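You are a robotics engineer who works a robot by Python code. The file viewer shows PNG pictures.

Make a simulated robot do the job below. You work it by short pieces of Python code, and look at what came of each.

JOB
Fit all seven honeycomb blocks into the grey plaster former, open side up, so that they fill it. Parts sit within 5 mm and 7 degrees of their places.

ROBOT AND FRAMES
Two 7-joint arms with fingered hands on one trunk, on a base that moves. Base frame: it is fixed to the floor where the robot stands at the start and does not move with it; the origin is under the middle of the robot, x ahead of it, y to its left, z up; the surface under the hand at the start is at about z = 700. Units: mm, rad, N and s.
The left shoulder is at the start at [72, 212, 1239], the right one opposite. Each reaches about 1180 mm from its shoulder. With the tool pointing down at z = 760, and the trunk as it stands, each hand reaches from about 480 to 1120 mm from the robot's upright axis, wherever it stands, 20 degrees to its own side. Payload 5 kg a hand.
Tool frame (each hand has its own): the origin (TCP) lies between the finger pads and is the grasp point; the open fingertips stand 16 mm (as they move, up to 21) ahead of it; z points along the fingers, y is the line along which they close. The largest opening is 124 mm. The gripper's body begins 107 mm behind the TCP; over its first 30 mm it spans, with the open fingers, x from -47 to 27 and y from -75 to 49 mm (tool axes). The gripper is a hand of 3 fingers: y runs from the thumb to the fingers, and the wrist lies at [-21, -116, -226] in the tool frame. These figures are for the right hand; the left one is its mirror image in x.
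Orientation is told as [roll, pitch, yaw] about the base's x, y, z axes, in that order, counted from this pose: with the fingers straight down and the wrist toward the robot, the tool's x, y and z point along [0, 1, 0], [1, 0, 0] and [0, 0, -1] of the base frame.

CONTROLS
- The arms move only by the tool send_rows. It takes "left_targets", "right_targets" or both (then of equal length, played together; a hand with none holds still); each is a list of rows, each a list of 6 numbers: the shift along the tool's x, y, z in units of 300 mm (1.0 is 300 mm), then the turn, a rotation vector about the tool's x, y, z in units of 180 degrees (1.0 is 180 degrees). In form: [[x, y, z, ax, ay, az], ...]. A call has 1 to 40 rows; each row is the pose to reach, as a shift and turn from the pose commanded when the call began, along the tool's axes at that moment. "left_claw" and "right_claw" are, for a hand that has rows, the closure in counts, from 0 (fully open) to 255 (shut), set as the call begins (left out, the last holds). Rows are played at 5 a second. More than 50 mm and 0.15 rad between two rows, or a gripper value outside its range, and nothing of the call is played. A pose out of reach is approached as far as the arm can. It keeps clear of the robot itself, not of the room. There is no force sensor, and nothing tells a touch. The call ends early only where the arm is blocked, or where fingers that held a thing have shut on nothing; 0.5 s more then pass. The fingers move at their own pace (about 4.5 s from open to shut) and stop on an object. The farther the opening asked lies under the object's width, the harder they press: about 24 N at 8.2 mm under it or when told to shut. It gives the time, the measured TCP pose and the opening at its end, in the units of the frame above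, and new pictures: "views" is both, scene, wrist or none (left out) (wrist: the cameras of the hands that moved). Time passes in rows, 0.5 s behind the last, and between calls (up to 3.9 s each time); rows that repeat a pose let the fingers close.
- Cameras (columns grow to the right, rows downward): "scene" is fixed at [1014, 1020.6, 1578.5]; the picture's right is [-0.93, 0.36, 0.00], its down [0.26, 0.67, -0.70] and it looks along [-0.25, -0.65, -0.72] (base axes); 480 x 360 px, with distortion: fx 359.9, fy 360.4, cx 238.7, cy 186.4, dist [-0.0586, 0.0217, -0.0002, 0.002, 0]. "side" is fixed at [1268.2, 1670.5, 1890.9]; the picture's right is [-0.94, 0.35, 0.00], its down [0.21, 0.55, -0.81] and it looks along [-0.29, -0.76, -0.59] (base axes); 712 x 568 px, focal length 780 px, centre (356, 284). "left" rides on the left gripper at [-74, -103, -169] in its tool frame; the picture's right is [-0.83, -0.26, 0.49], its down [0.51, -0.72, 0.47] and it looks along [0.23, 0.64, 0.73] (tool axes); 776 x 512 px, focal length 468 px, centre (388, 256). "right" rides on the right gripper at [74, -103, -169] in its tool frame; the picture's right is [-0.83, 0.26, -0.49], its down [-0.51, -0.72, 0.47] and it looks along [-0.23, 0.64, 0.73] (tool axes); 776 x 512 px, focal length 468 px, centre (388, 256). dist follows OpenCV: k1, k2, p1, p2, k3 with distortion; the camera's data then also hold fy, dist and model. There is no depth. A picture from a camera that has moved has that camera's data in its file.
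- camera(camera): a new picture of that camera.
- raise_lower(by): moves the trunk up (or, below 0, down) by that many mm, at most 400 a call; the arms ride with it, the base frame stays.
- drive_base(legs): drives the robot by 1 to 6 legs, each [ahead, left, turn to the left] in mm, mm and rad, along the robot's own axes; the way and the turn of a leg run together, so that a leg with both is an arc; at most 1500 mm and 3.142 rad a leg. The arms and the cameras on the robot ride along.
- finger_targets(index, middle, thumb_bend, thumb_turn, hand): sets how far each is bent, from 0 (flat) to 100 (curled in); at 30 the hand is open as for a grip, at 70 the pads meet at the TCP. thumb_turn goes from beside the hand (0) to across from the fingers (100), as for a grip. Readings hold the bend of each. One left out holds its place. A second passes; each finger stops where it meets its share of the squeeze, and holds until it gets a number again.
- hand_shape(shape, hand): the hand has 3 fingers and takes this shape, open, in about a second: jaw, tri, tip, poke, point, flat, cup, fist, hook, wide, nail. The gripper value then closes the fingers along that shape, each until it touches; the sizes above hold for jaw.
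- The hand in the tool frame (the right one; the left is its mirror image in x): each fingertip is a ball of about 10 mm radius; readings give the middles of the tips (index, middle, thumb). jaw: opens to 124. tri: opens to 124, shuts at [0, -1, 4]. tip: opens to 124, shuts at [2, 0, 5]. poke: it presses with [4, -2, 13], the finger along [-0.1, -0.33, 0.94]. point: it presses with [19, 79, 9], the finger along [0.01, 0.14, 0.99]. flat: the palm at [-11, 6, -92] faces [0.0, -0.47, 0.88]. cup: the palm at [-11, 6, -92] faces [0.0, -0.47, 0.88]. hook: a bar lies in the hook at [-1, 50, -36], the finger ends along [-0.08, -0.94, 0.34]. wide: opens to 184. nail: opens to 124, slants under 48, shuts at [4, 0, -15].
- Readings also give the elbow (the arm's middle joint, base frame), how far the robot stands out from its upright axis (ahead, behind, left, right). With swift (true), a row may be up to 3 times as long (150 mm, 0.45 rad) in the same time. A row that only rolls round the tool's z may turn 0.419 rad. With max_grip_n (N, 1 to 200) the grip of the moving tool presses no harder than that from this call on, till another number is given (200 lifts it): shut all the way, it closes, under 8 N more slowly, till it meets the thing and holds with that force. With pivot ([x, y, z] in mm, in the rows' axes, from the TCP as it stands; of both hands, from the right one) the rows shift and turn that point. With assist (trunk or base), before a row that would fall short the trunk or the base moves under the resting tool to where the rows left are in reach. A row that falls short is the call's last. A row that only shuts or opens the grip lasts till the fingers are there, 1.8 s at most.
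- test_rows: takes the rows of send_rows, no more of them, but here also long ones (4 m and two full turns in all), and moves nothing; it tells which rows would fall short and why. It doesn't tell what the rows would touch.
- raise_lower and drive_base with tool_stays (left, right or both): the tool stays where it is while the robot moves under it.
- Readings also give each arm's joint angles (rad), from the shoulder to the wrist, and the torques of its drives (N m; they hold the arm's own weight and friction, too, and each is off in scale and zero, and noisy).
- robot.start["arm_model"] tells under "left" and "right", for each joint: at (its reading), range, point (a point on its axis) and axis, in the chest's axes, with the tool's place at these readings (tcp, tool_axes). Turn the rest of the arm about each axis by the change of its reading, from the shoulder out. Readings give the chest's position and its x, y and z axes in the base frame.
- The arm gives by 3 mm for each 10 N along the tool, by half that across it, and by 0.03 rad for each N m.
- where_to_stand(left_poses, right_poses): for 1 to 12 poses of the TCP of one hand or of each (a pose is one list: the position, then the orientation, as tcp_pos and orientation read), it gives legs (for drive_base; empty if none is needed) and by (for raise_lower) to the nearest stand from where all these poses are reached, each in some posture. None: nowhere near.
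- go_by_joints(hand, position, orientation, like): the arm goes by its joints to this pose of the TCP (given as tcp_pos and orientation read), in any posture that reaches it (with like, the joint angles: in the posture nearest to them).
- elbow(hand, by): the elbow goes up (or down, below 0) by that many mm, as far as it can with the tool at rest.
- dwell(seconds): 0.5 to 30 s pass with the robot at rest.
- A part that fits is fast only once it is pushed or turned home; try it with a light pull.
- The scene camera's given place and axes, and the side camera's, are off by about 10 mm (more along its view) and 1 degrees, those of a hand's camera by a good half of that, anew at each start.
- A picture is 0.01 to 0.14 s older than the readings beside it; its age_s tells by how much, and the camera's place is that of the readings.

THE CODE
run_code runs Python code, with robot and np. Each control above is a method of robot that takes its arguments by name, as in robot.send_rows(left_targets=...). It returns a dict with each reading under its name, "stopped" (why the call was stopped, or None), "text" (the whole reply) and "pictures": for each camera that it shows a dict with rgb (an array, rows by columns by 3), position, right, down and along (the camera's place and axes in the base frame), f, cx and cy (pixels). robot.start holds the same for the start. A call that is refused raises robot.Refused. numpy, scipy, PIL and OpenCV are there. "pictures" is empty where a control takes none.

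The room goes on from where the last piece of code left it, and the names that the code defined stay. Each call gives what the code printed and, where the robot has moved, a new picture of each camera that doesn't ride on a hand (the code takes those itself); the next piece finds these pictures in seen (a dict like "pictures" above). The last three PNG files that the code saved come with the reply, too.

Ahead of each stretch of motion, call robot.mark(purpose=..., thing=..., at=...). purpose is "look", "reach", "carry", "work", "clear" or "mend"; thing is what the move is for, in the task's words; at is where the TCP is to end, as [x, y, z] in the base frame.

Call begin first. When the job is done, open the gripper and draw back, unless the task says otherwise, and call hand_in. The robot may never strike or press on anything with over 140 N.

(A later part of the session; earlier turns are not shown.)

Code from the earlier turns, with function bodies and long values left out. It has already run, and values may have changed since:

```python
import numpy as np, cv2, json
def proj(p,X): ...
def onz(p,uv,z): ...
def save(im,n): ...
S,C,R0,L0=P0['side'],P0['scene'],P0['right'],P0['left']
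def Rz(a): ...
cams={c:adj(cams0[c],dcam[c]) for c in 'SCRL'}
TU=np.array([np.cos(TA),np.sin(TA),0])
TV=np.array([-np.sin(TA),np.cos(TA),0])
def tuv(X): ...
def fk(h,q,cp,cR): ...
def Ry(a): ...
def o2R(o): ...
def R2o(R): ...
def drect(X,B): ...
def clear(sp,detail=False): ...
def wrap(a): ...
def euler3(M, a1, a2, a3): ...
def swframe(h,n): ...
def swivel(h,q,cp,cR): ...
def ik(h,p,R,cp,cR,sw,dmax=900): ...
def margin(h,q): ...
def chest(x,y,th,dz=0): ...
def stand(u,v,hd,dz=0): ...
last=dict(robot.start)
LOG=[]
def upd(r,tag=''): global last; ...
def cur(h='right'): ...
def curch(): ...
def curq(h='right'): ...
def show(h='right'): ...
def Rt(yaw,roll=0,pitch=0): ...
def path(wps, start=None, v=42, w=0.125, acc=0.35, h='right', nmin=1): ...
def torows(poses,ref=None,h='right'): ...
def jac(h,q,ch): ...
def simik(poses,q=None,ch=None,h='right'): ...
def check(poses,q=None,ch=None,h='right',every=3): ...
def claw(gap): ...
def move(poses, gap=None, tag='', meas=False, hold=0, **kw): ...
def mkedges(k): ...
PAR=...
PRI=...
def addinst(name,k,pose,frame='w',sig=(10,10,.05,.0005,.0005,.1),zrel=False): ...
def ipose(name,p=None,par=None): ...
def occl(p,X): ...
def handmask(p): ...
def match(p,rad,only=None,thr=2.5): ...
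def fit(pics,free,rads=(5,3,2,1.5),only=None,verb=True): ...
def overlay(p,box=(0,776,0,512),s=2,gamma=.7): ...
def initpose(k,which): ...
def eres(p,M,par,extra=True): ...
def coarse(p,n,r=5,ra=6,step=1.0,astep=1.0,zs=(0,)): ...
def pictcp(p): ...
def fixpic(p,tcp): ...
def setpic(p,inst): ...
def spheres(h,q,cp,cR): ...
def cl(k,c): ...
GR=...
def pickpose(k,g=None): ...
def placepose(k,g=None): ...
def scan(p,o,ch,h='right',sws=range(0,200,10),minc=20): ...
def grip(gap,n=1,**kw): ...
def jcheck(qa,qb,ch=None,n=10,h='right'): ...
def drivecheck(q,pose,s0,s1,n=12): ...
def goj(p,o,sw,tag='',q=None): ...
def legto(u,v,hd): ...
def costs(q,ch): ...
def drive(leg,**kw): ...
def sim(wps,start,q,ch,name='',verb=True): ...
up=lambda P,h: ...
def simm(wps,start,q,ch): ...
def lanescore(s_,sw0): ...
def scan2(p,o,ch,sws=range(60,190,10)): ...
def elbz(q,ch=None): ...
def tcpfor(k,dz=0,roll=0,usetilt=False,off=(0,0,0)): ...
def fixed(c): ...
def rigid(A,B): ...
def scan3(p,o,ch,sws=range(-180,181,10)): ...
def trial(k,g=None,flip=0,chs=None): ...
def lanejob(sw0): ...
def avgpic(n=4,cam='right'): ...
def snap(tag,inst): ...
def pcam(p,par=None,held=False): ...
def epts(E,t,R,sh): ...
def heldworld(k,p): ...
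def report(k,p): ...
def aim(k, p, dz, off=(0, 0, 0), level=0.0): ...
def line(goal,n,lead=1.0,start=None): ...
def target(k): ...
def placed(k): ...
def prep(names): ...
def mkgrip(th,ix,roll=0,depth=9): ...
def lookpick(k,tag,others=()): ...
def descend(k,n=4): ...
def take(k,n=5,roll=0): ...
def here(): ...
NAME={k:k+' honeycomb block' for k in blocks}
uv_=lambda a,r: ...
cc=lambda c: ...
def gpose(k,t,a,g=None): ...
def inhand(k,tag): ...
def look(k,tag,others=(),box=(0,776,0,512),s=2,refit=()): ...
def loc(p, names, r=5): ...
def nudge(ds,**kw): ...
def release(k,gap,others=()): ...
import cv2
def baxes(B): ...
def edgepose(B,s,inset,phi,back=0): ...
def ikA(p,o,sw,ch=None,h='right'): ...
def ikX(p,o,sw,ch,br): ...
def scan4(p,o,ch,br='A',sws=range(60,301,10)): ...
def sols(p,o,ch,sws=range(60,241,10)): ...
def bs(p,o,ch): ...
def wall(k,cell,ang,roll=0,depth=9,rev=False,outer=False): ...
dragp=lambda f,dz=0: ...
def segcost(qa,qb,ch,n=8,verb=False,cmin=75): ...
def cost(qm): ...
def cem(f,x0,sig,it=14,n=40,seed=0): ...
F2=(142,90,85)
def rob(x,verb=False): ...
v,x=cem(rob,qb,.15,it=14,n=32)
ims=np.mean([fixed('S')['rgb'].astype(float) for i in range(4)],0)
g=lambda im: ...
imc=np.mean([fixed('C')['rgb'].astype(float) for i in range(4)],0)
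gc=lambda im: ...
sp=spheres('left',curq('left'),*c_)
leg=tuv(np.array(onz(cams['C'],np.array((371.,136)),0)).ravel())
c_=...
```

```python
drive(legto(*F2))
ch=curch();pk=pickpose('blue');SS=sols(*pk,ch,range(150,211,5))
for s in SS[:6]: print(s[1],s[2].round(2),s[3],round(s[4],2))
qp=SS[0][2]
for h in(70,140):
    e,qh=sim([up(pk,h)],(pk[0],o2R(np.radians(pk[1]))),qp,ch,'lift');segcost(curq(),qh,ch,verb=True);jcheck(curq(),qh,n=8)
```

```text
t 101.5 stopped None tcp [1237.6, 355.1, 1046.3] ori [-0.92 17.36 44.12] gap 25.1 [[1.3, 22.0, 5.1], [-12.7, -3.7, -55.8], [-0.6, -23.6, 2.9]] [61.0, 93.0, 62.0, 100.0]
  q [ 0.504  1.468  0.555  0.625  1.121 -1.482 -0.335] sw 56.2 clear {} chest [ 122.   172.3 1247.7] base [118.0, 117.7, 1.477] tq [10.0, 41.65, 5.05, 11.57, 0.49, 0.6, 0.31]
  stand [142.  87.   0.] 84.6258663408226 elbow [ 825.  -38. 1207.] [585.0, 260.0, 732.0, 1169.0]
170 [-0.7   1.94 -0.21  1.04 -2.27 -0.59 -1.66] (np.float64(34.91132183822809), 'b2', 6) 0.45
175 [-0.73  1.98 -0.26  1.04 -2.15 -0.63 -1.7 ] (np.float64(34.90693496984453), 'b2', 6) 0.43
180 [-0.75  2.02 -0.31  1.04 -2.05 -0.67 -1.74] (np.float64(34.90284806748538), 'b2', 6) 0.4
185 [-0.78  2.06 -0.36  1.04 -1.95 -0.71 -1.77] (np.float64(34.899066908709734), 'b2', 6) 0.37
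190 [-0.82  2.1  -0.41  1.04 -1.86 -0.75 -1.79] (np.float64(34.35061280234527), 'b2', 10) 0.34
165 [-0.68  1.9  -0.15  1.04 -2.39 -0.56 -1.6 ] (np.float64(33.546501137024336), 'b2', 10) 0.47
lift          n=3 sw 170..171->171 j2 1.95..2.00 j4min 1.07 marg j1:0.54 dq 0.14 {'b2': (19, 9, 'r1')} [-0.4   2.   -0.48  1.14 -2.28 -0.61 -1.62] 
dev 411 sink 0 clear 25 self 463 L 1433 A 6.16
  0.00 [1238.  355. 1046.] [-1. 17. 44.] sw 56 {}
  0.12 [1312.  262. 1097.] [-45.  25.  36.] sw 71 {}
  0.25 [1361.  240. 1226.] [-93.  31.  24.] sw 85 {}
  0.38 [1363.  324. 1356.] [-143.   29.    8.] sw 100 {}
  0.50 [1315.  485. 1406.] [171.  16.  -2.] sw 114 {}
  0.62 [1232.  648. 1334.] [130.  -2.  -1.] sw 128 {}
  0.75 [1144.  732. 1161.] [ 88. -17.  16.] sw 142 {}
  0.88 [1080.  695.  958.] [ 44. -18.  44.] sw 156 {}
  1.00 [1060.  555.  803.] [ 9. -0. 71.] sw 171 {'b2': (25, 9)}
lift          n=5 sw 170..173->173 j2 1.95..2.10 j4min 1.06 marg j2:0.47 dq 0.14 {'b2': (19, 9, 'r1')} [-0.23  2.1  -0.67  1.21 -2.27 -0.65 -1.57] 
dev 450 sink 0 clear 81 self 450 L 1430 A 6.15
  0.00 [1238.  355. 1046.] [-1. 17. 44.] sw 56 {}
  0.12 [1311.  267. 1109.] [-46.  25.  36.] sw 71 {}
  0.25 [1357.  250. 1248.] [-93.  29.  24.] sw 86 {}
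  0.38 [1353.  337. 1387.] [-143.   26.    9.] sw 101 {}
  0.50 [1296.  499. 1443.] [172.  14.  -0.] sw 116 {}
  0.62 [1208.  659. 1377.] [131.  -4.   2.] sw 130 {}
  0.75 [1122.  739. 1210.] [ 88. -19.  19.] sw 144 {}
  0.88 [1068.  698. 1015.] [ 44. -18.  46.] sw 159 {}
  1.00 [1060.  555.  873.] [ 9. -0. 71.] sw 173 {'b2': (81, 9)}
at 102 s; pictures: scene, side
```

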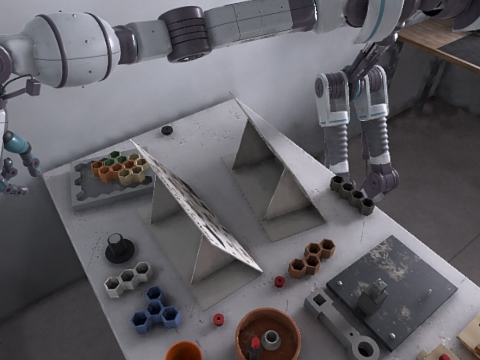

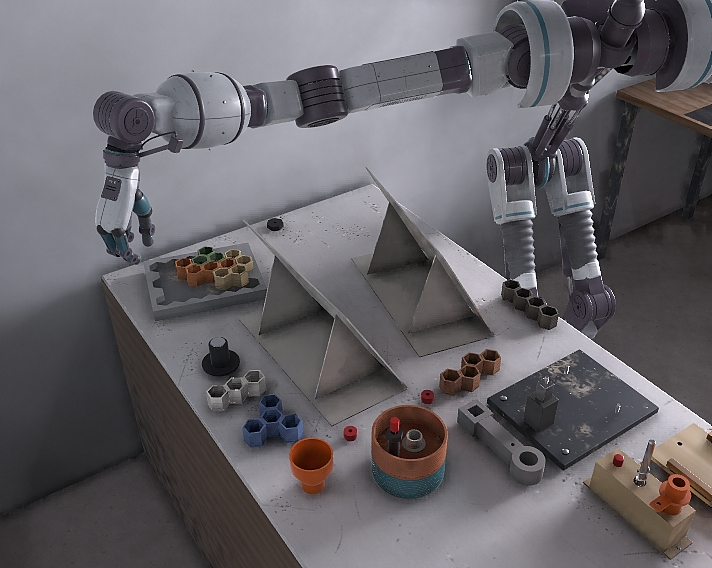

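```python
def sols(p,o,ch,sws=range(60,241,10),wr=-1):
    out=[]
    for sw in sws:
        for q in ik('right',np.array(p,float),o2R(np.radians(o)),*ch,np.radians(sw),dmax=912):
            if q[5]*wr>0 and -3<q[0]+q[2]<2.2 and q[3]>.45:
                sp=spheres('right',q,*ch);c=clear(np.delete(sp,[5,6,8],0));m=min(margin('right',q),q[1])
                out.append((min(c[0],65)-250*max(0,.33-m),sw,q,c,m))
    return sorted(out,key=lambda t:-t[0])
PO=lambda P:(P[0],o2R(np.radians(P[1])))
GR['white']=wall('white',24,-60,0,5,outer=True)
for k,wr in(('blue',1),('white',-1)):
    pk=pickpose(k);SS=sols(*pk,ch,range(130,211,10),wr)
    for s in SS[:6]: print(k,s[1],s[2].round(2),s[3],round(s[4],2))
    e,qh=sim([(pk[0]+[20,0,130],pk[1])],PO(pk),SS[0][2],ch,'lift');segcost(curq(),qh,ch,verb=True);jcheck(curq(),qh,n=8)
for k in('blue','white'):
  for wr in(-1,1):
    for s in sorted(sols(*placepose(k),ch,range(90,241,30),wr),key=lambda s:s[1]): print('place',k,s[1],s[2].round(2),s[3],round(s[4],2))
```

```text
blue 170 [-0.7   1.94 -0.21  1.04  0.88  0.59  1.49] (np.float64(34.834327522715185), 'b2', 6) 0.45
blue 180 [-0.75  2.02 -0.31  1.04  1.09  0.67  1.4 ] (np.float64(34.83014738582406), 'b2', 6) 0.4
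blue 190 [-0.82  2.1  -0.41  1.04  1.28  0.75  1.35] (np.float64(34.357839496420596), 'b2', 10) 0.34
blue 160 [-0.66  1.86 -0.09  1.04  0.62  0.53  1.61] (np.float64(31.556248912226778), 'b2', 10) 0.49
blue 150 [-0.66  1.78  0.06  1.04  0.33  0.49  1.77] (np.float64(25.81041572427233), 'b2', 10) 0.49
blue 140 [-0.75  1.69  0.31  1.04  0.01  0.48  1.96] (np.float64(17.87504878006534), 'b2', 10) 0.4
lift          n=5 sw 170..174->174 j2 1.95..2.06 j4min 1.05 marg j2:0.50 dq 0.12 {'b2': (25, 9, 'r1')} [-0.32  2.06 -0.61  1.12  0.85  0.69  1.6 ] 
dev 233 sink 0 clear 82 self 455 L 674 A 2.12
  0.00 [1238.  355. 1046.] [-1. 17. 44.] sw 56 {}
  0.12 [1297.  381. 1074.] [-14.   6.  33.] sw 71 {}
  0.25 [1338.  427. 1103.] [-22.  -7.  31.] sw 86 {}
  0.38 [1353.  491. 1116.] [-26. -19.  37.] sw 101 {}
  0.50 [1339.  560. 1102.] [-28. -26.  47.] sw 116 {}
  0.62 [1296.  615. 1057.] [-25. -26.  58.] sw 130 {}
  0.75 [1233.  637.  989.] [-17. -22.  66.] sw 145 {}
  0.88 [1158.  616.  917.] [ -5. -13.  70.] sw 160 {}
  1.00 [1080.  555.  863.] [ 9. -0. 71.] sw 174 {'b2': (82, 9)}
white 170 [-0.78  2.07 -0.12  1.03  2.04 -0.93  2.2 ] (np.float64(39.61184166980635), 'b2', 9) 0.38
white 180 [-0.8   2.16 -0.25  1.03  2.23 -0.86  2.14] (np.float64(39.1127422533407), 'b2', 9) 0.35
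white 160 [-0.77  1.99  0.03  1.03  1.87 -1.02  2.24] (np.float64(38.57180770696857), 'b2', 10) 0.38
white 150 [-0.79  1.91  0.21  1.03  1.71 -1.1   2.26] (np.float64(33.10570146314899), 'b2', 10) 0.36
white 190 [-0.85  2.23 -0.36  1.03  2.44 -0.79  2.06] (np.float64(37.24715723978383), 'b2', 9) 0.3
white 140 [-0.89  1.83  0.45  1.03  1.56 -1.19  2.27] (np.float64(25.477137842116235), 'b2', 10) 0.27
lift          n=5 sw 164..169->164 j2 2.07..2.09 j4min 1.05 marg j1:0.43 dq 0.12 {'b2': (52, 12, 'r0'), 'tamper': (24, 6, 'r0')} [-0.37  2.09 -0.36  1.11  2.   -1.06  2.12] 
dev 117 sink 0 clear 90 self 455 L 363 A 1.80
  0.00 [1238.  355. 1046.] [-1. 17. 44.] sw 56 {}
  0.12 [1233.  390. 1068.] [-3. 17. 32.] sw 70 {}
  0.25 [1223.  429. 1072.] [-4. 16. 20.] sw 84 {}
  0.38 [1208.  465. 1059.] [-5. 16.  9.] sw 97 {}
  0.50 [1190.  492. 1031.] [-5. 15. -3.] sw 111 {}
  0.62 [1172.  506.  992.] [ -6.  13. -15.] sw 124 {}
  0.75 [1157.  503.  947.] [ -6.  10. -29.] sw 138 {}
  0.88 [1145.  482.  904.] [ -4.   6. -43.] sw 151 {}
  1.00 [1138.  443.  867.] [  0.   0. -57.] sw 164 {}
place blue 90 [-0.72  0.67  1.07  1.5   0.79 -0.78  1.1 ] (np.float64(14.084153150506552), 'wall', 16) 0.43
place blue 90 [ 2.42  2.47 -2.07  1.5   0.79 -0.78  1.1 ] (np.float64(14.047636160669697), 'wall', 16) 0.09
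place blue 120 [ 2.02  2.29 -2.19  1.5   0.83 -0.51  1.52] (np.float64(25.48478262570211), 'wall', 16) 0.28
place blue 120 [-1.12  0.85  0.95  1.5   0.83 -0.51  1.52] (np.float64(25.583893592523737), 'wall', 16) 0.03
place blue 150 [ 1.54  2.08 -2.19  1.5   0.48 -0.27  2.29] (np.float64(36.77446695798068), 'b2', 6) 0.37
place blue 180 [ 0.8   1.91 -1.91  1.5  -0.55 -0.29 -2.55] (np.float64(36.784558711759026), 'b2', 6) 0.45
place blue 210 [-0.27  1.9  -1.29  1.5  -0.84 -0.54 -1.83] (np.float64(36.70240243571), 'b2', 6) 0.66
place blue 240 [-1.06  2.06 -0.96  1.5  -0.78 -0.81 -1.43] (np.float64(36.63049706048789), 'b2', 6) 0.09
place blue 90 [-0.72  0.67  1.07  1.5  -2.35  0.78 -2.04] (np.float64(14.084153150506552), 'wall', 16) 0.43
place blue 90 [ 2.42  2.47 -2.07  1.5  -2.35  0.78 -2.04] (np.float64(14.047636160669697), 'wall', 16) 0.09
place blue 120 [ 2.02  2.29 -2.19  1.5  -2.31  0.51 -1.63] (np.float64(25.48478262570211), 'wall', 16) 0.28
place blue 120 [-1.12  0.85  0.95  1.5  -2.31  0.51 -1.63] (np.float64(25.583893592523737), 'wall', 16) 0.03
place blue 150 [ 1.54  2.08 -2.19  1.5  -2.66  0.27 -0.85] (np.float64(36.87660135441753), 'b2', 6) 0.2
place blue 180 [ 0.8   1.91 -1.91  1.5   2.59  0.29  0.59] (np.float64(36.8125947377998), 'b2', 6) 0.27
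place blue 210 [-0.27  1.9  -1.29  1.5   2.3   0.54  1.31] (np.float64(36.65699598152058), 'b2', 6) 0.56
place blue 240 [-1.06  2.06 -0.96  1.5   2.36  0.81  1.72] (np.float64(36.55073533853685), 'b2', 6) 0.09
place white 90 [-0.64  0.89  1.04  1.12  0.73 -1.41  1.81] (np.float64(27.904432282782125), 'wall', 4) 0.51
place white 90 [ 2.5   2.25 -2.11  1.12  0.73 -1.41  1.81] (np.float64(27.79838239322777), 'wall', 4) 0.31
place white 120 [ 2.11  2.1  -2.24  1.12  1.12 -1.18  1.99] (np.float64(27.720398769500832), 'wall', 4) 0.33
place white 120 [-1.03  1.04  0.9   1.12  1.12 -1.18  1.99] (np.float64(27.888643710696726), 'wall', 4) 0.12
place white 150 [ 1.63  1.93 -2.25  1.12  1.52 -0.9   2.07] (np.float64(27.673173632151077), 'wall', 4) 0.32
place white 180 [ 0.79  1.79 -1.9   1.12  2.02 -0.62  1.99] (np.float64(27.7034987701565), 'wall', 4) 0.67
place white 210 [-0.45  1.81 -1.13  1.12  2.84 -0.43  1.55] (np.float64(27.84034073269845), 'wall', 4) 0.02
place white 90 [-0.64  0.89  1.04  1.12 -2.41  1.41 -1.33] (np.float64(27.8888559955775), 'wall', 4) 0.45
place white 90 [ 2.5   2.25 -2.11  1.12 -2.41  1.41 -1.33] (np.float64(27.782817814737314), 'wall', 4) 0.31
place white 120 [ 2.11  2.1  -2.24  1.12 -2.02  1.18 -1.16] (np.float64(27.69090342397419), 'wall', 4) 0.33
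place white 120 [-1.03  1.04  0.9   1.12 -2.02  1.18 -1.16] (np.float64(27.859135805878736), 'wall', 4) 0.12
place white 150 [ 1.63  1.93 -2.25  1.12 -1.62  0.9  -1.07] (np.float64(27.638232061459462), 'wall', 4) 0.32
place white 180 [ 0.79  1.79 -1.9   1.12 -1.12  0.62 -1.16] (np.float64(27.676479107416355), 'wall', 4) 0.67
place white 210 [-0.45  1.81 -1.13  1.12 -0.3   0.43 -1.59] (np.float64(27.852846585322368), 'wall', 4) 0.7
at 102 s; pictures: none, as the robot has not moved
```

```python
def gpose(k,t,a,g=None):
    g=g or GR[k]
    if not isinstance(g,dict): g=dict(mid=g[0],yaw=g[1],roll=g[2],depth=9)
    o=np.array([g['roll'],g.get('pitch',0),np.degrees(a)+g['yaw']]);R=o2R(np.radians(o))
    lf=Rz(np.radians(o[2]))[:,1]*np.tan(np.radians(g['roll']))*(g['depth']+4)/2   # centre the leaning finger on the wall
    return np.r_[t[:2]+Rz(a)[:2,:2]@g['mid'],t[2]-g['depth']-4]+lf-R@[g.get('tx',1.8),g.get('ty',-2.0),4],o
for roll,pitch in((-15,0),(-15,2),(-20,0),(-20,2),(-10,3),(0,4)):
    g=dict(wall('white',24,0,roll),pitch=pitch);pk=pickpose('white',g);s=sols(*pk,ch,[170])[0];s2=sols(*placepose('white',g),ch,[150])[0]
    print(roll,pitch,pk[0].round(0),s[2].round(2),clear(spheres('right',s[2],*ch),True),s2[2].round(2),clear(spheres('right',s2[2],*ch),True))
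pS=fixed('S');sv=cv2.resize(pS['rgb'][40:290,70:370],None,fx=4,fy=4,interpolation=cv2.INTER_CUBIC)
for X in spheres('right',curq(),*ch)[:20]:
    x_=np.array(proj(cams['S'],X[:3])).ravel();d=(X[:3]-cams['S']['position'])@cams['S']['along'];cv2.circle(sv,tuple(((x_-[70,40]+.5)*4).astype(int)),int(X[3]/d*780*4),(255,0,0),1)
save(sv,'s3.png')
for t,l in LOG[-22:]: print(t,l['t'],l['right_finger_gap'],l['right_fingertips'][0],l['right_fingertips'][2])
```

```text
-15 0 [1130.  461.  734.] [-0.64  2.05 -0.24  1.2   1.5  -0.54  1.67] {'b2': (22, 11), 'table': (84, 6), 'tamper': (84, 6)} [ 1.63  2.   -2.27  1.22  1.11 -0.49  1.41] {'wall': (66, 6)}
-15 2 [1130.  461.  734.] [-0.65  2.05 -0.24  1.17  1.6  -0.53  1.56] {'b2': (30, 11), 'table': (83, 6), 'tamper': (85, 6)} [ 1.64  2.   -2.27  1.2   1.22 -0.48  1.29] {'wall': (66, 6)}
-20 0 [1130.  461.  734.] [-0.7   2.07 -0.19  1.16  1.55 -0.62  1.58] {'b2': (23, 11), 'table': (84, 6), 'tamper': (87, 6)} [ 1.62  1.98 -2.25  1.22  1.09 -0.57  1.39] {'wall': (70, 6)}
-20 2 [1130.  461.  734.] [-0.71  2.07 -0.18  1.13  1.63 -0.61  1.49] {'b2': (28, 12), 'table': (82, 6), 'tamper': (88, 6)} [ 1.63  1.97 -2.25  1.19  1.18 -0.56  1.29] {'wall': (69, 6)}
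-10 3 [1130.  461.  733.] [-0.6   2.03 -0.29  1.19  1.61 -0.44  1.58] {'b2': (32, 11), 'table': (83, 6), 'tamper': (82, 6)} [ 1.65  2.02 -2.28  1.18  1.34 -0.4   1.21] {'wall': (60, 5)}
0 4 [1130.  461.  733.] [-0.51  1.99 -0.38  1.23  1.55 -0.27  1.71] {'b2': (31, 0), 'table': (81, 6), 'tamper': (76, 6)} [ 1.7   2.05 -2.34  1.15  1.69 -0.26  0.94] {'wall': (44, 4)}
grip 57.6 57.1 [0.2, 38.1, 5.8] [-0.5, -39.6, 3.9]
 60.5 23.4 [2.1, 20.9, 4.8] [-0.7, -22.3, 3.0]
 61.7 20.5 [2.0, 20.2, 5.2] [0.4, -21.5, 3.7]
grip 63.6 5.9 [2.9, 11.7, 4.3] [-0.3, -12.7, 3.0]
 64.8 5.9 [2.9, 11.7, 4.3] [-0.3, -12.7, 3.0]
 69.5 6.1 [2.9, 11.7, 4.3] [-0.3, -12.7, 3.0]
 70.4 6.1 [2.9, 11.7, 4.3] [-0.3, -12.7, 3.0]
 71.5 5.3 [2.9, 11.7, 4.3] [-0.3, -12.7, 3.0]
 72.5 5.1 [2.9, 11.7, 4.3] [0.6, -10.9, 3.2]
 73.6 5.0 [2.9, 11.7, 4.3] [0.0, -12.5, 3.2]
 74.5 5.0 [2.9, 11.7, 4.3] [1.1, -12.0, 3.2]
grip 76.2 18.3 [0.9, 19.2, 5.6] [0.4, -18.7, 2.7]
 77.1 22.5 [1.7, 20.8, 4.8] [-1.2, -23.5, 4.3]
 81.0 48.6 [0.1, 34.9, 4.7] [-0.1, -36.8, 4.0]
 82.2 30.6 [2.0, 24.8, 4.6] [-0.6, -25.3, 4.1]
grip 84.3 0.0 [2.9, 8.4, 5.0] [0.4, -9.3, 3.1]
 85.6 0.0 [2.9, 8.4, 5.0] [0.4, -9.3, 3.1]
 87.1 0.0 [2.9, 8.4, 5.0] [0.4, -9.3, 3.1]
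grip 88.5 18.6 [2.5, 18.9, 4.8] [-0.5, -19.8, 3.5]
 91.4 25.1 [1.3, 22.0, 5.1] [-0.6, -23.6, 2.9]
 98.7 25.1 [1.3, 22.0, 5.1] [-0.6, -23.6, 2.9]
drive 101.5 25.1 [1.3, 22.0, 5.1] [-0.6, -23.6, 2.9]
at 102 s; pictures: s3.png
```

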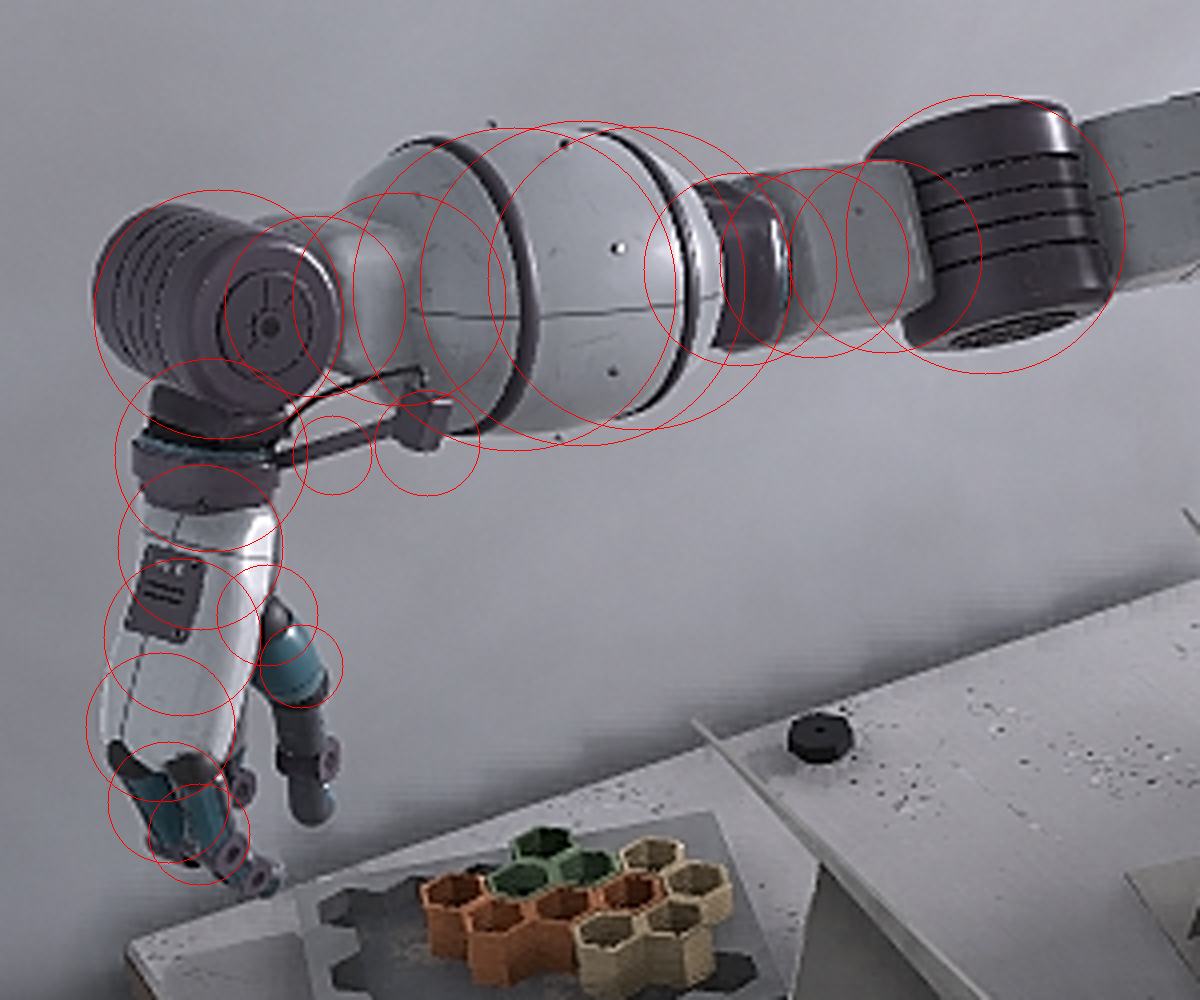

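```python
GR['white']=dict(wall('white',24,0,-12),pitch=3);pk=pickpose('white');ch=curch();qp=sols(*pk,ch,[168])[0][2]
hv=(pk[0]+[4,0,62],pk[1]);e,qh=sim([hv],PO(pk),qp,ch,'lift');segcost(curq(),qh,ch,verb=True);jcheck(curq(),qh,n=10)
print(sols(*hv,ch,[160])[0],sols(*hv,ch,[176])[0])
```

```text
lift          n=3 sw 165..167->165 j2 2.02..2.04 j4min 1.20 marg j2:0.53 dq 0.11 {'b2': (38, 0, 'r0')} [-0.37  2.04 -0.41  1.24  1.63 -0.54  1.48] 
dev 131 sink 0 clear 57 self 459 L 444 A 0.83
  0.00 [1238.  355. 1046.] [-1. 17. 44.] sw 56 {}
  0.10 [1249.  382. 1064.] [-7. 15. 37.] sw 67 {}
  0.20 [1253.  415. 1070.] [-11.  12.  32.] sw 79 {}
  0.30 [1251.  450. 1064.] [-13.   8.  28.] sw 90 {}
  0.40 [1242.  482. 1046.] [-14.   5.  25.] sw 101 {}
  0.50 [1229.  508. 1015.] [-15.   3.  22.] sw 112 {}
  0.60 [1212.  524.  976.] [-15.   2.  20.] sw 122 {}
  0.70 [1193.  528.  930.] [-14.   2.  17.] sw 133 {}
  0.80 [1172.  519.  882.] [-13.   2.  13.] sw 144 {}
  0.90 [1152.  496.  836.] [-12.   3.   9.] sw 154 {}
  1.00 [1134.  461.  796.] [-12.   3.   3.] sw 165 {'b2': (57, 0)}
(np.float64(57.01635075198311), 160, array([-0.327,  1.994, -0.372,  1.244,  1.559, -0.594,  1.482]), (np.float64(57.01635075198311), 'b2', 0), np.float64(0.5718153396883916)) (np.float64(57.03016281652826), 176, array([-0.464,  2.136, -0.483,  1.244,  1.818, -0.427,  1.441]), (np.float64(57.03016281652826), 'b2', 0), np.float64(0.4293387872711487))
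at 102 s; pictures: none, as the robot has not moved
```

```python
robot.mark(purpose='reach',thing=NAME['white'],at=pk[0].tolist())
goj(*hv,None,q=qh)
p=lookpick('white','white hover',['blue0'])
print(PAR['white0'],PRI['white0'],PAR['zb'])
```

```text
asked q [-0.371  2.039 -0.405  1.244  1.63  -0.541  1.48 ]
t 105.1 stopped None tcp [1133.4, 460.7, 796.0] ori [-12.03   2.81   3.04] gap 25.1 [[1.3, 22.0, 5.1], [-12.7, -3.7, -55.8], [-0.6, -23.6, 2.9]] [61.0, 93.0, 62.0, 100.0]
  q [-0.365  2.032 -0.398  1.244  1.609 -0.55   1.491] sw 164.2 clear {'b2': (57, 0)} chest [ 121.6  172.7 1247.4] base [118.1, 117.6, 1.477] tq [20.68, 22.95, 1.21, -12.03, -0.52, -0.21, 0.27]
  coarse white0 68 3.55 [-2.5  0.   0. ] 1.0
  white hover {'white0': (67, 0.14)}
   white0 [1104.69  459.8     0.01    0.     -0.     11.81] +- [0.07 0.06 0.05 0.03 0.03 0.09]
   moved [-2.521 -0.102  0.011  0.    -0.     0.013]
[1104.691  459.797    0.011    0.      -0.       0.206] (array([1107.212,  459.899,    0.   ,    0.   ,    0.   ,    0.193]), array([10.   , 10.   ,  0.05 ,  0.001,  0.001,  0.1  ])) [742.184]
at 105 s; pictures: scene, side, w.png
```

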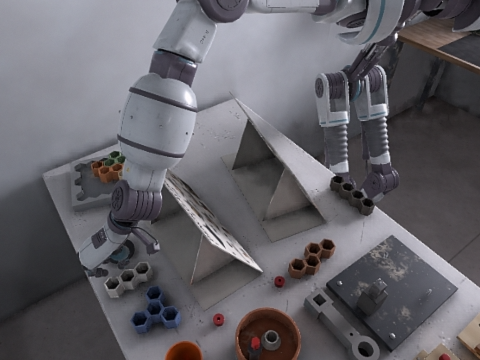

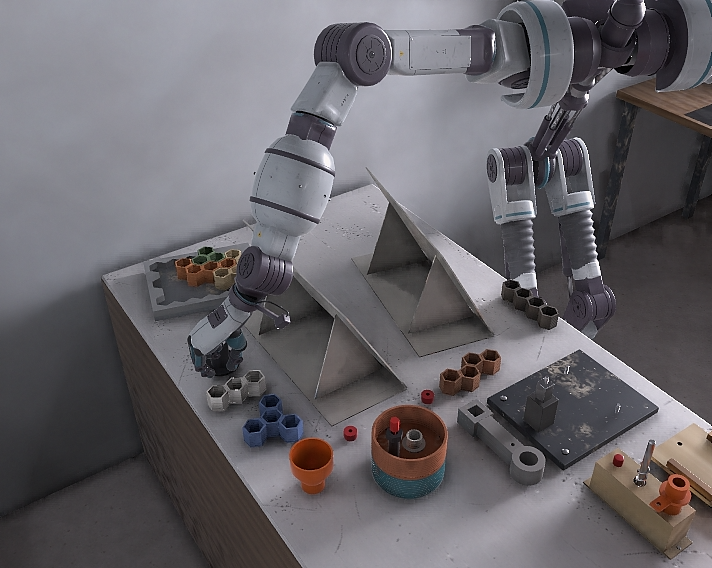

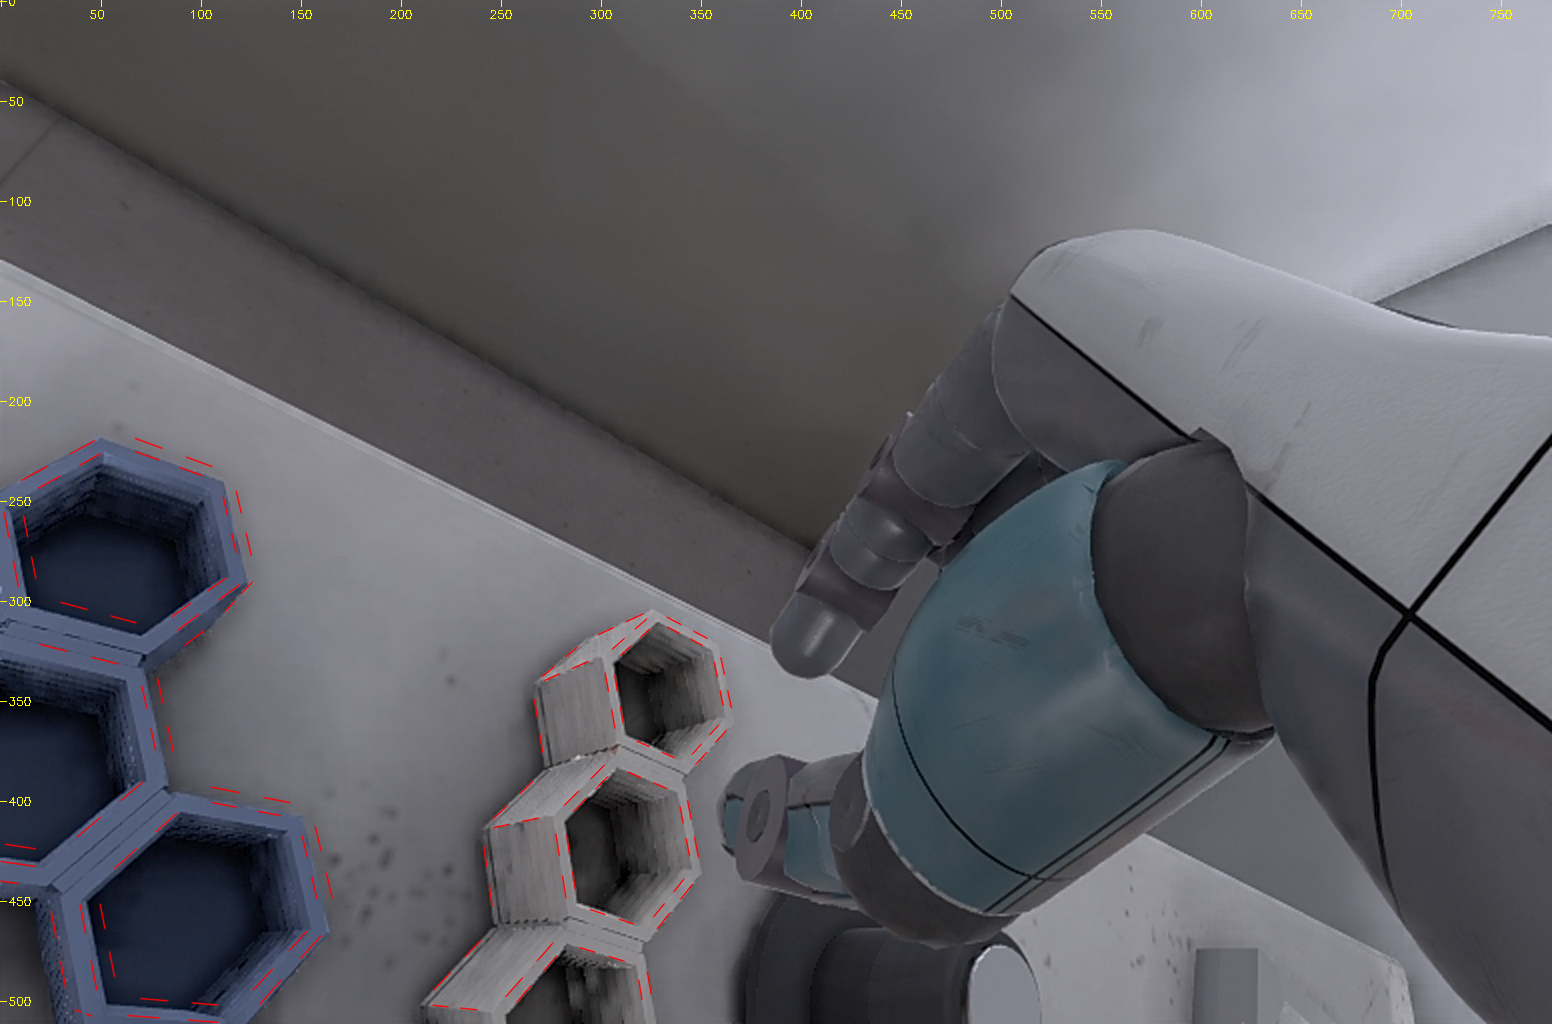

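```python
def zfree(p,k):
    s=PRI[k][1].copy();s[2]=3;PRI[k]=(PRI[k][0],s);fit([p],[k],only=[k],rads=(2.5,2,1.5))
zfree(p,'white0');coarse(p,'blue0',5,3,.5,1);zfree(p,'blue0')
a=pickpose('white');ps=line(PO(a),4,.55,start=cur());check(ps,every=1);move(ps,gap=20,meas=True)
p=lookpick('white','white down');print(cur()[0]-pickpose('white')[0])
pS=fixed('S');pC=fixed('C');save(np.hstack([cv2.resize(pS['rgb'][200:430,180:420],None,fx=4,fy=4,interpolation=cv2.INTER_CUBIC),cv2.resize(pC['rgb'][136:320,70:220],None,fx=5,fy=5,interpolation=cv2.INTER_CUBIC)]),'s.png')
```

```text
white hover {'white0': (67, 0.11)}
   white0 [1104.44  460.06    0.6     0.     -0.     11.78] +- [0.14 0.15 0.31 0.03 0.03 0.09]
  coarse blue0 55 2.56 [-2.5  0.   0. ] 0.0
  white hover {'blue0': (41, 0.3)}
   blue0 [1058.03  575.76   -0.48   -0.      0.     79.15] +- [0.12 0.06 0.41 0.03 0.03 0.08]
   0 [1130.  461.  778.] q [-0.42  2.03 -0.37  1.24  1.59 -0.53  1.52] sw 165 {'b2': (45, 0)} 
   1 [1127.  461.  757.] q [-0.49  2.02 -0.31  1.22  1.57 -0.52  1.55] sw 166 {'b2': (35, 0), 'tamper': (86, 6)} 
   2 [1127.  461.  740.] q [-0.56  2.01 -0.26  1.2   1.56 -0.51  1.56] sw 166 {'b2': (32, 0), 'table': (89, 6), 'tamper': (83, 6)} 
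   3 [1127.  461.  734.] q [-0.59  2.01 -0.24  1.19  1.56 -0.5   1.56] sw 167 {'b2': (31, 11), 'table': (83, 6), 'tamper': (83, 6)} 
t 106.3 stopped None tcp [1127.5, 460.3, 734.5] ori [-12.09   3.09   3.78] gap 17.5 [[1.3, 19.4, 4.9], [-12.8, -3.5, -56.9], [0.4, -20.4, 3.4]] [63.0, 93.0, 64.0, 100.0]
  q [-0.6    2.011 -0.237  1.183  1.573 -0.499  1.555] sw 166.9 clear {'b2': (31, 11), 'table': (83, 6), 'tamper': (84, 6)} chest [ 120.4  173.2 1247.9] base [118.0, 117.6, 1.477] tq [21.99, 17.12, 1.68, -11.43, -0.38, -0.06, 0.29]
  coarse white0 42 3.3 [2.5 0.  0. ] 0.0
  white down {'white0': (35, 0.09)}
   white0 [1106.7   460.22    0.54    0.     -0.     11.66] +- [0.21 0.23 0.43 0.03 0.03 0.12]
   moved [ 2.261  0.161 -0.062  0.    -0.    -0.002]
[-1.738 -1.2    0.411]
at 106 s; pictures: scene, side, w.png, s.png
```

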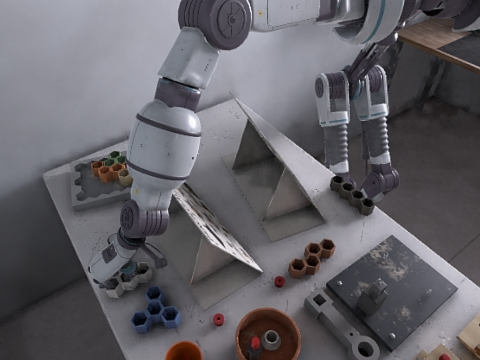

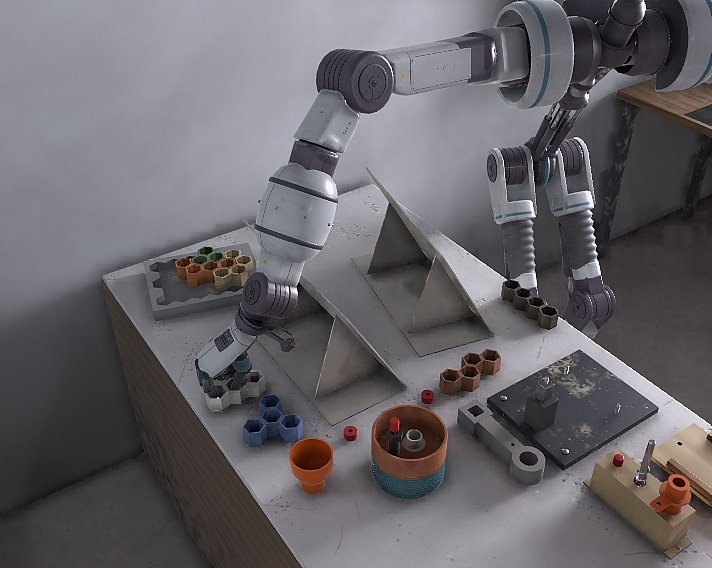

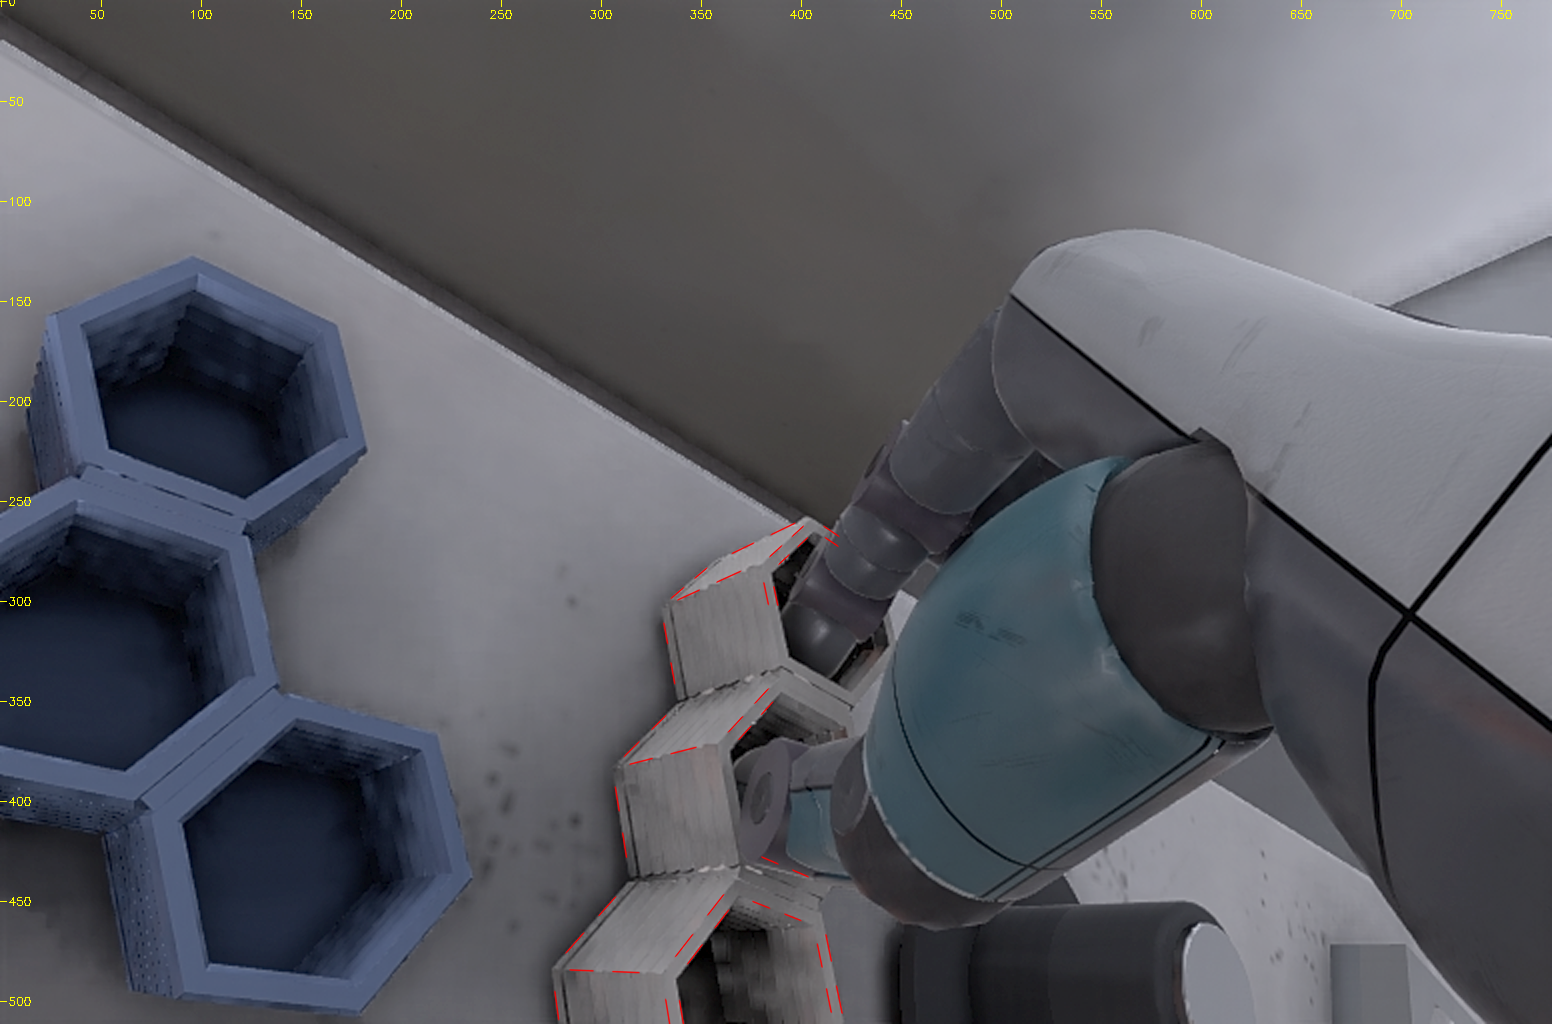

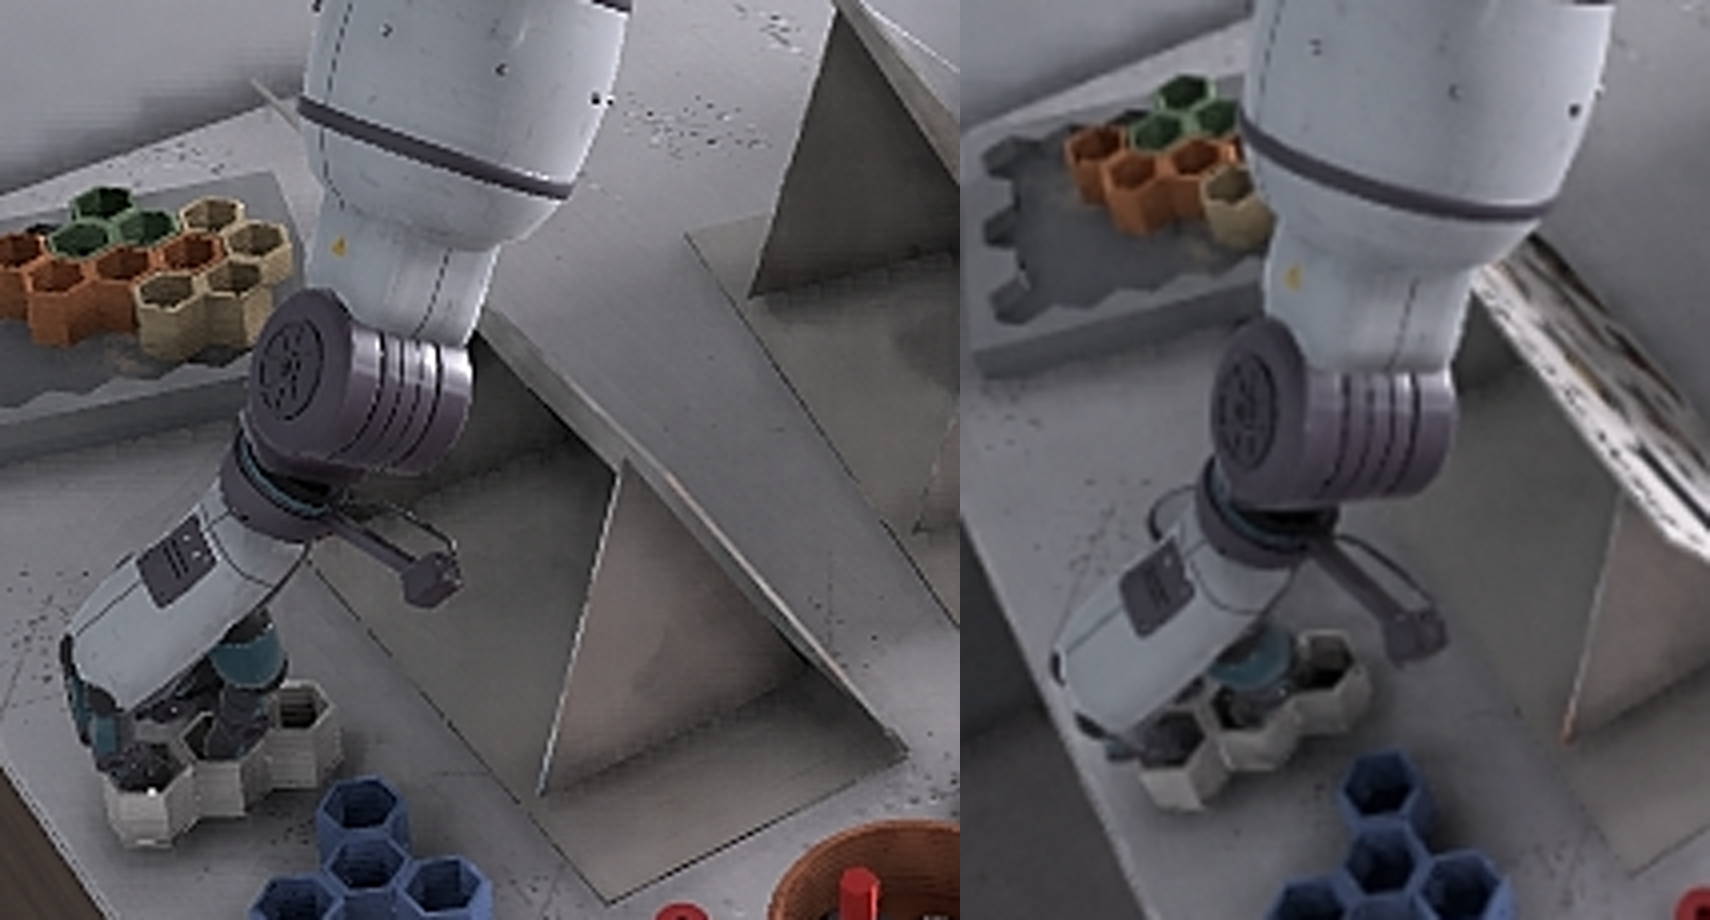

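```python
p=take('white',n=3)
ch=curch();pl=tcpfor('white',58,usetilt=True);print(pl)
p0=cur()[0];o0=np.degrees(R2o(cur()[1]))
wpW=[(p0+[4,0,45],o0),(np.array([1150,440,850]),o0),(np.array([1172,200,875]),(o0+pl[1])/2),(pl[0]+[0,25,35],pl[1]),pl]
ps=path(wpW);check(ps,every=2)
e,q=sim([tcpfor('white',0,usetilt=True)],ps[-1],simik(ps)[-1][0],ch,'down')
```

```text
t 108.2 stopped None tcp [1127.7, 460.6, 734.0] ori [-12.15   2.98   3.78] gap 5.6 [[3.0, 11.7, 5.0], [-12.5, -3.8, -68.4], [0.4, -12.2, 3.2]] [68.0, 100.0, 68.0, 100.0]
  q [-0.6    2.012 -0.239  1.185  1.569 -0.497  1.56 ] sw 167.1 clear {'b2': (31, 11), 'table': (82, 6), 'tamper': (84, 6)} chest [ 120.8  173.3 1247.9] base [118.1, 117.6, 1.477] tq [22.04, 16.99, 1.18, -12.37, -0.35, -0.14, 0.31]
  coarse whiteH 42 3.15 [-2.   0.5  0. ] 1.0
  white shut {'whiteH': (35, 0.09)}
   whiteH [-23.18  -0.43   8.44  12.08  -2.23   8.02] +- [0.23 0.17 0.49 0.19 0.23 0.16]
(array([1173.959,  -43.272,  803.176]), array([-12.09 ,   2.212,  -9.91 ]))
   0 [1129.  461.  752.] q [-0.52  2.01 -0.29  1.21  1.57 -0.51  1.54] sw 166 {'b2': (35, 0), 'tamper': (85, 6)} 
   1 [1133.  460.  787.] q [-0.39  2.02 -0.38  1.24  1.6  -0.54  1.49] sw 164 {'b2': (51, 0)} 
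   3 [1153.  430.  854.] q [-0.13  2.04 -0.6   1.28  1.68 -0.55  1.35] sw 163 {} 
   5 [1164.  351.  868.] q [ 0.03  2.06 -0.84  1.34  1.72 -0.46  1.33] sw 168 {} 
   7 [1169.  270.  873.] q [ 0.12  2.08 -1.05  1.38  1.76 -0.36  1.32] sw 174 {} 
   9 [1172.  189.  875.] q [ 0.21  2.08 -1.24  1.41  1.81 -0.26  1.29] sw 179 {} 
   11 [1173.  109.  869.] q [ 0.31  2.06 -1.43  1.4   1.87 -0.19  1.24] sw -178 {'b2': (85, 9)} 
   13 [1174.   29.  854.] q [ 0.46  2.01 -1.63  1.36  1.94 -0.14  1.14] sw -176 {'b2': (83, 9)} 
   15 [1174.  -35.  819.] q [ 0.65  1.94 -1.85  1.28  2.   -0.1   1.05] sw -175 {'wall': (70, 5)} 
   16 [1174.  -43.  803.] q [ 0.67  1.91 -1.89  1.26  2.01 -0.08  1.04] sw -174 {'wall': (61, 5)} 
down          n=3 sw -172..-168->-168 j2 1.79..1.88 j4min 1.18 marg j3:0.68 dq 0.06 {} [ 0.55  1.79 -1.85  1.18  2.03 -0.02  1.12]
at 108 s; pictures: scene, side, w.png
```

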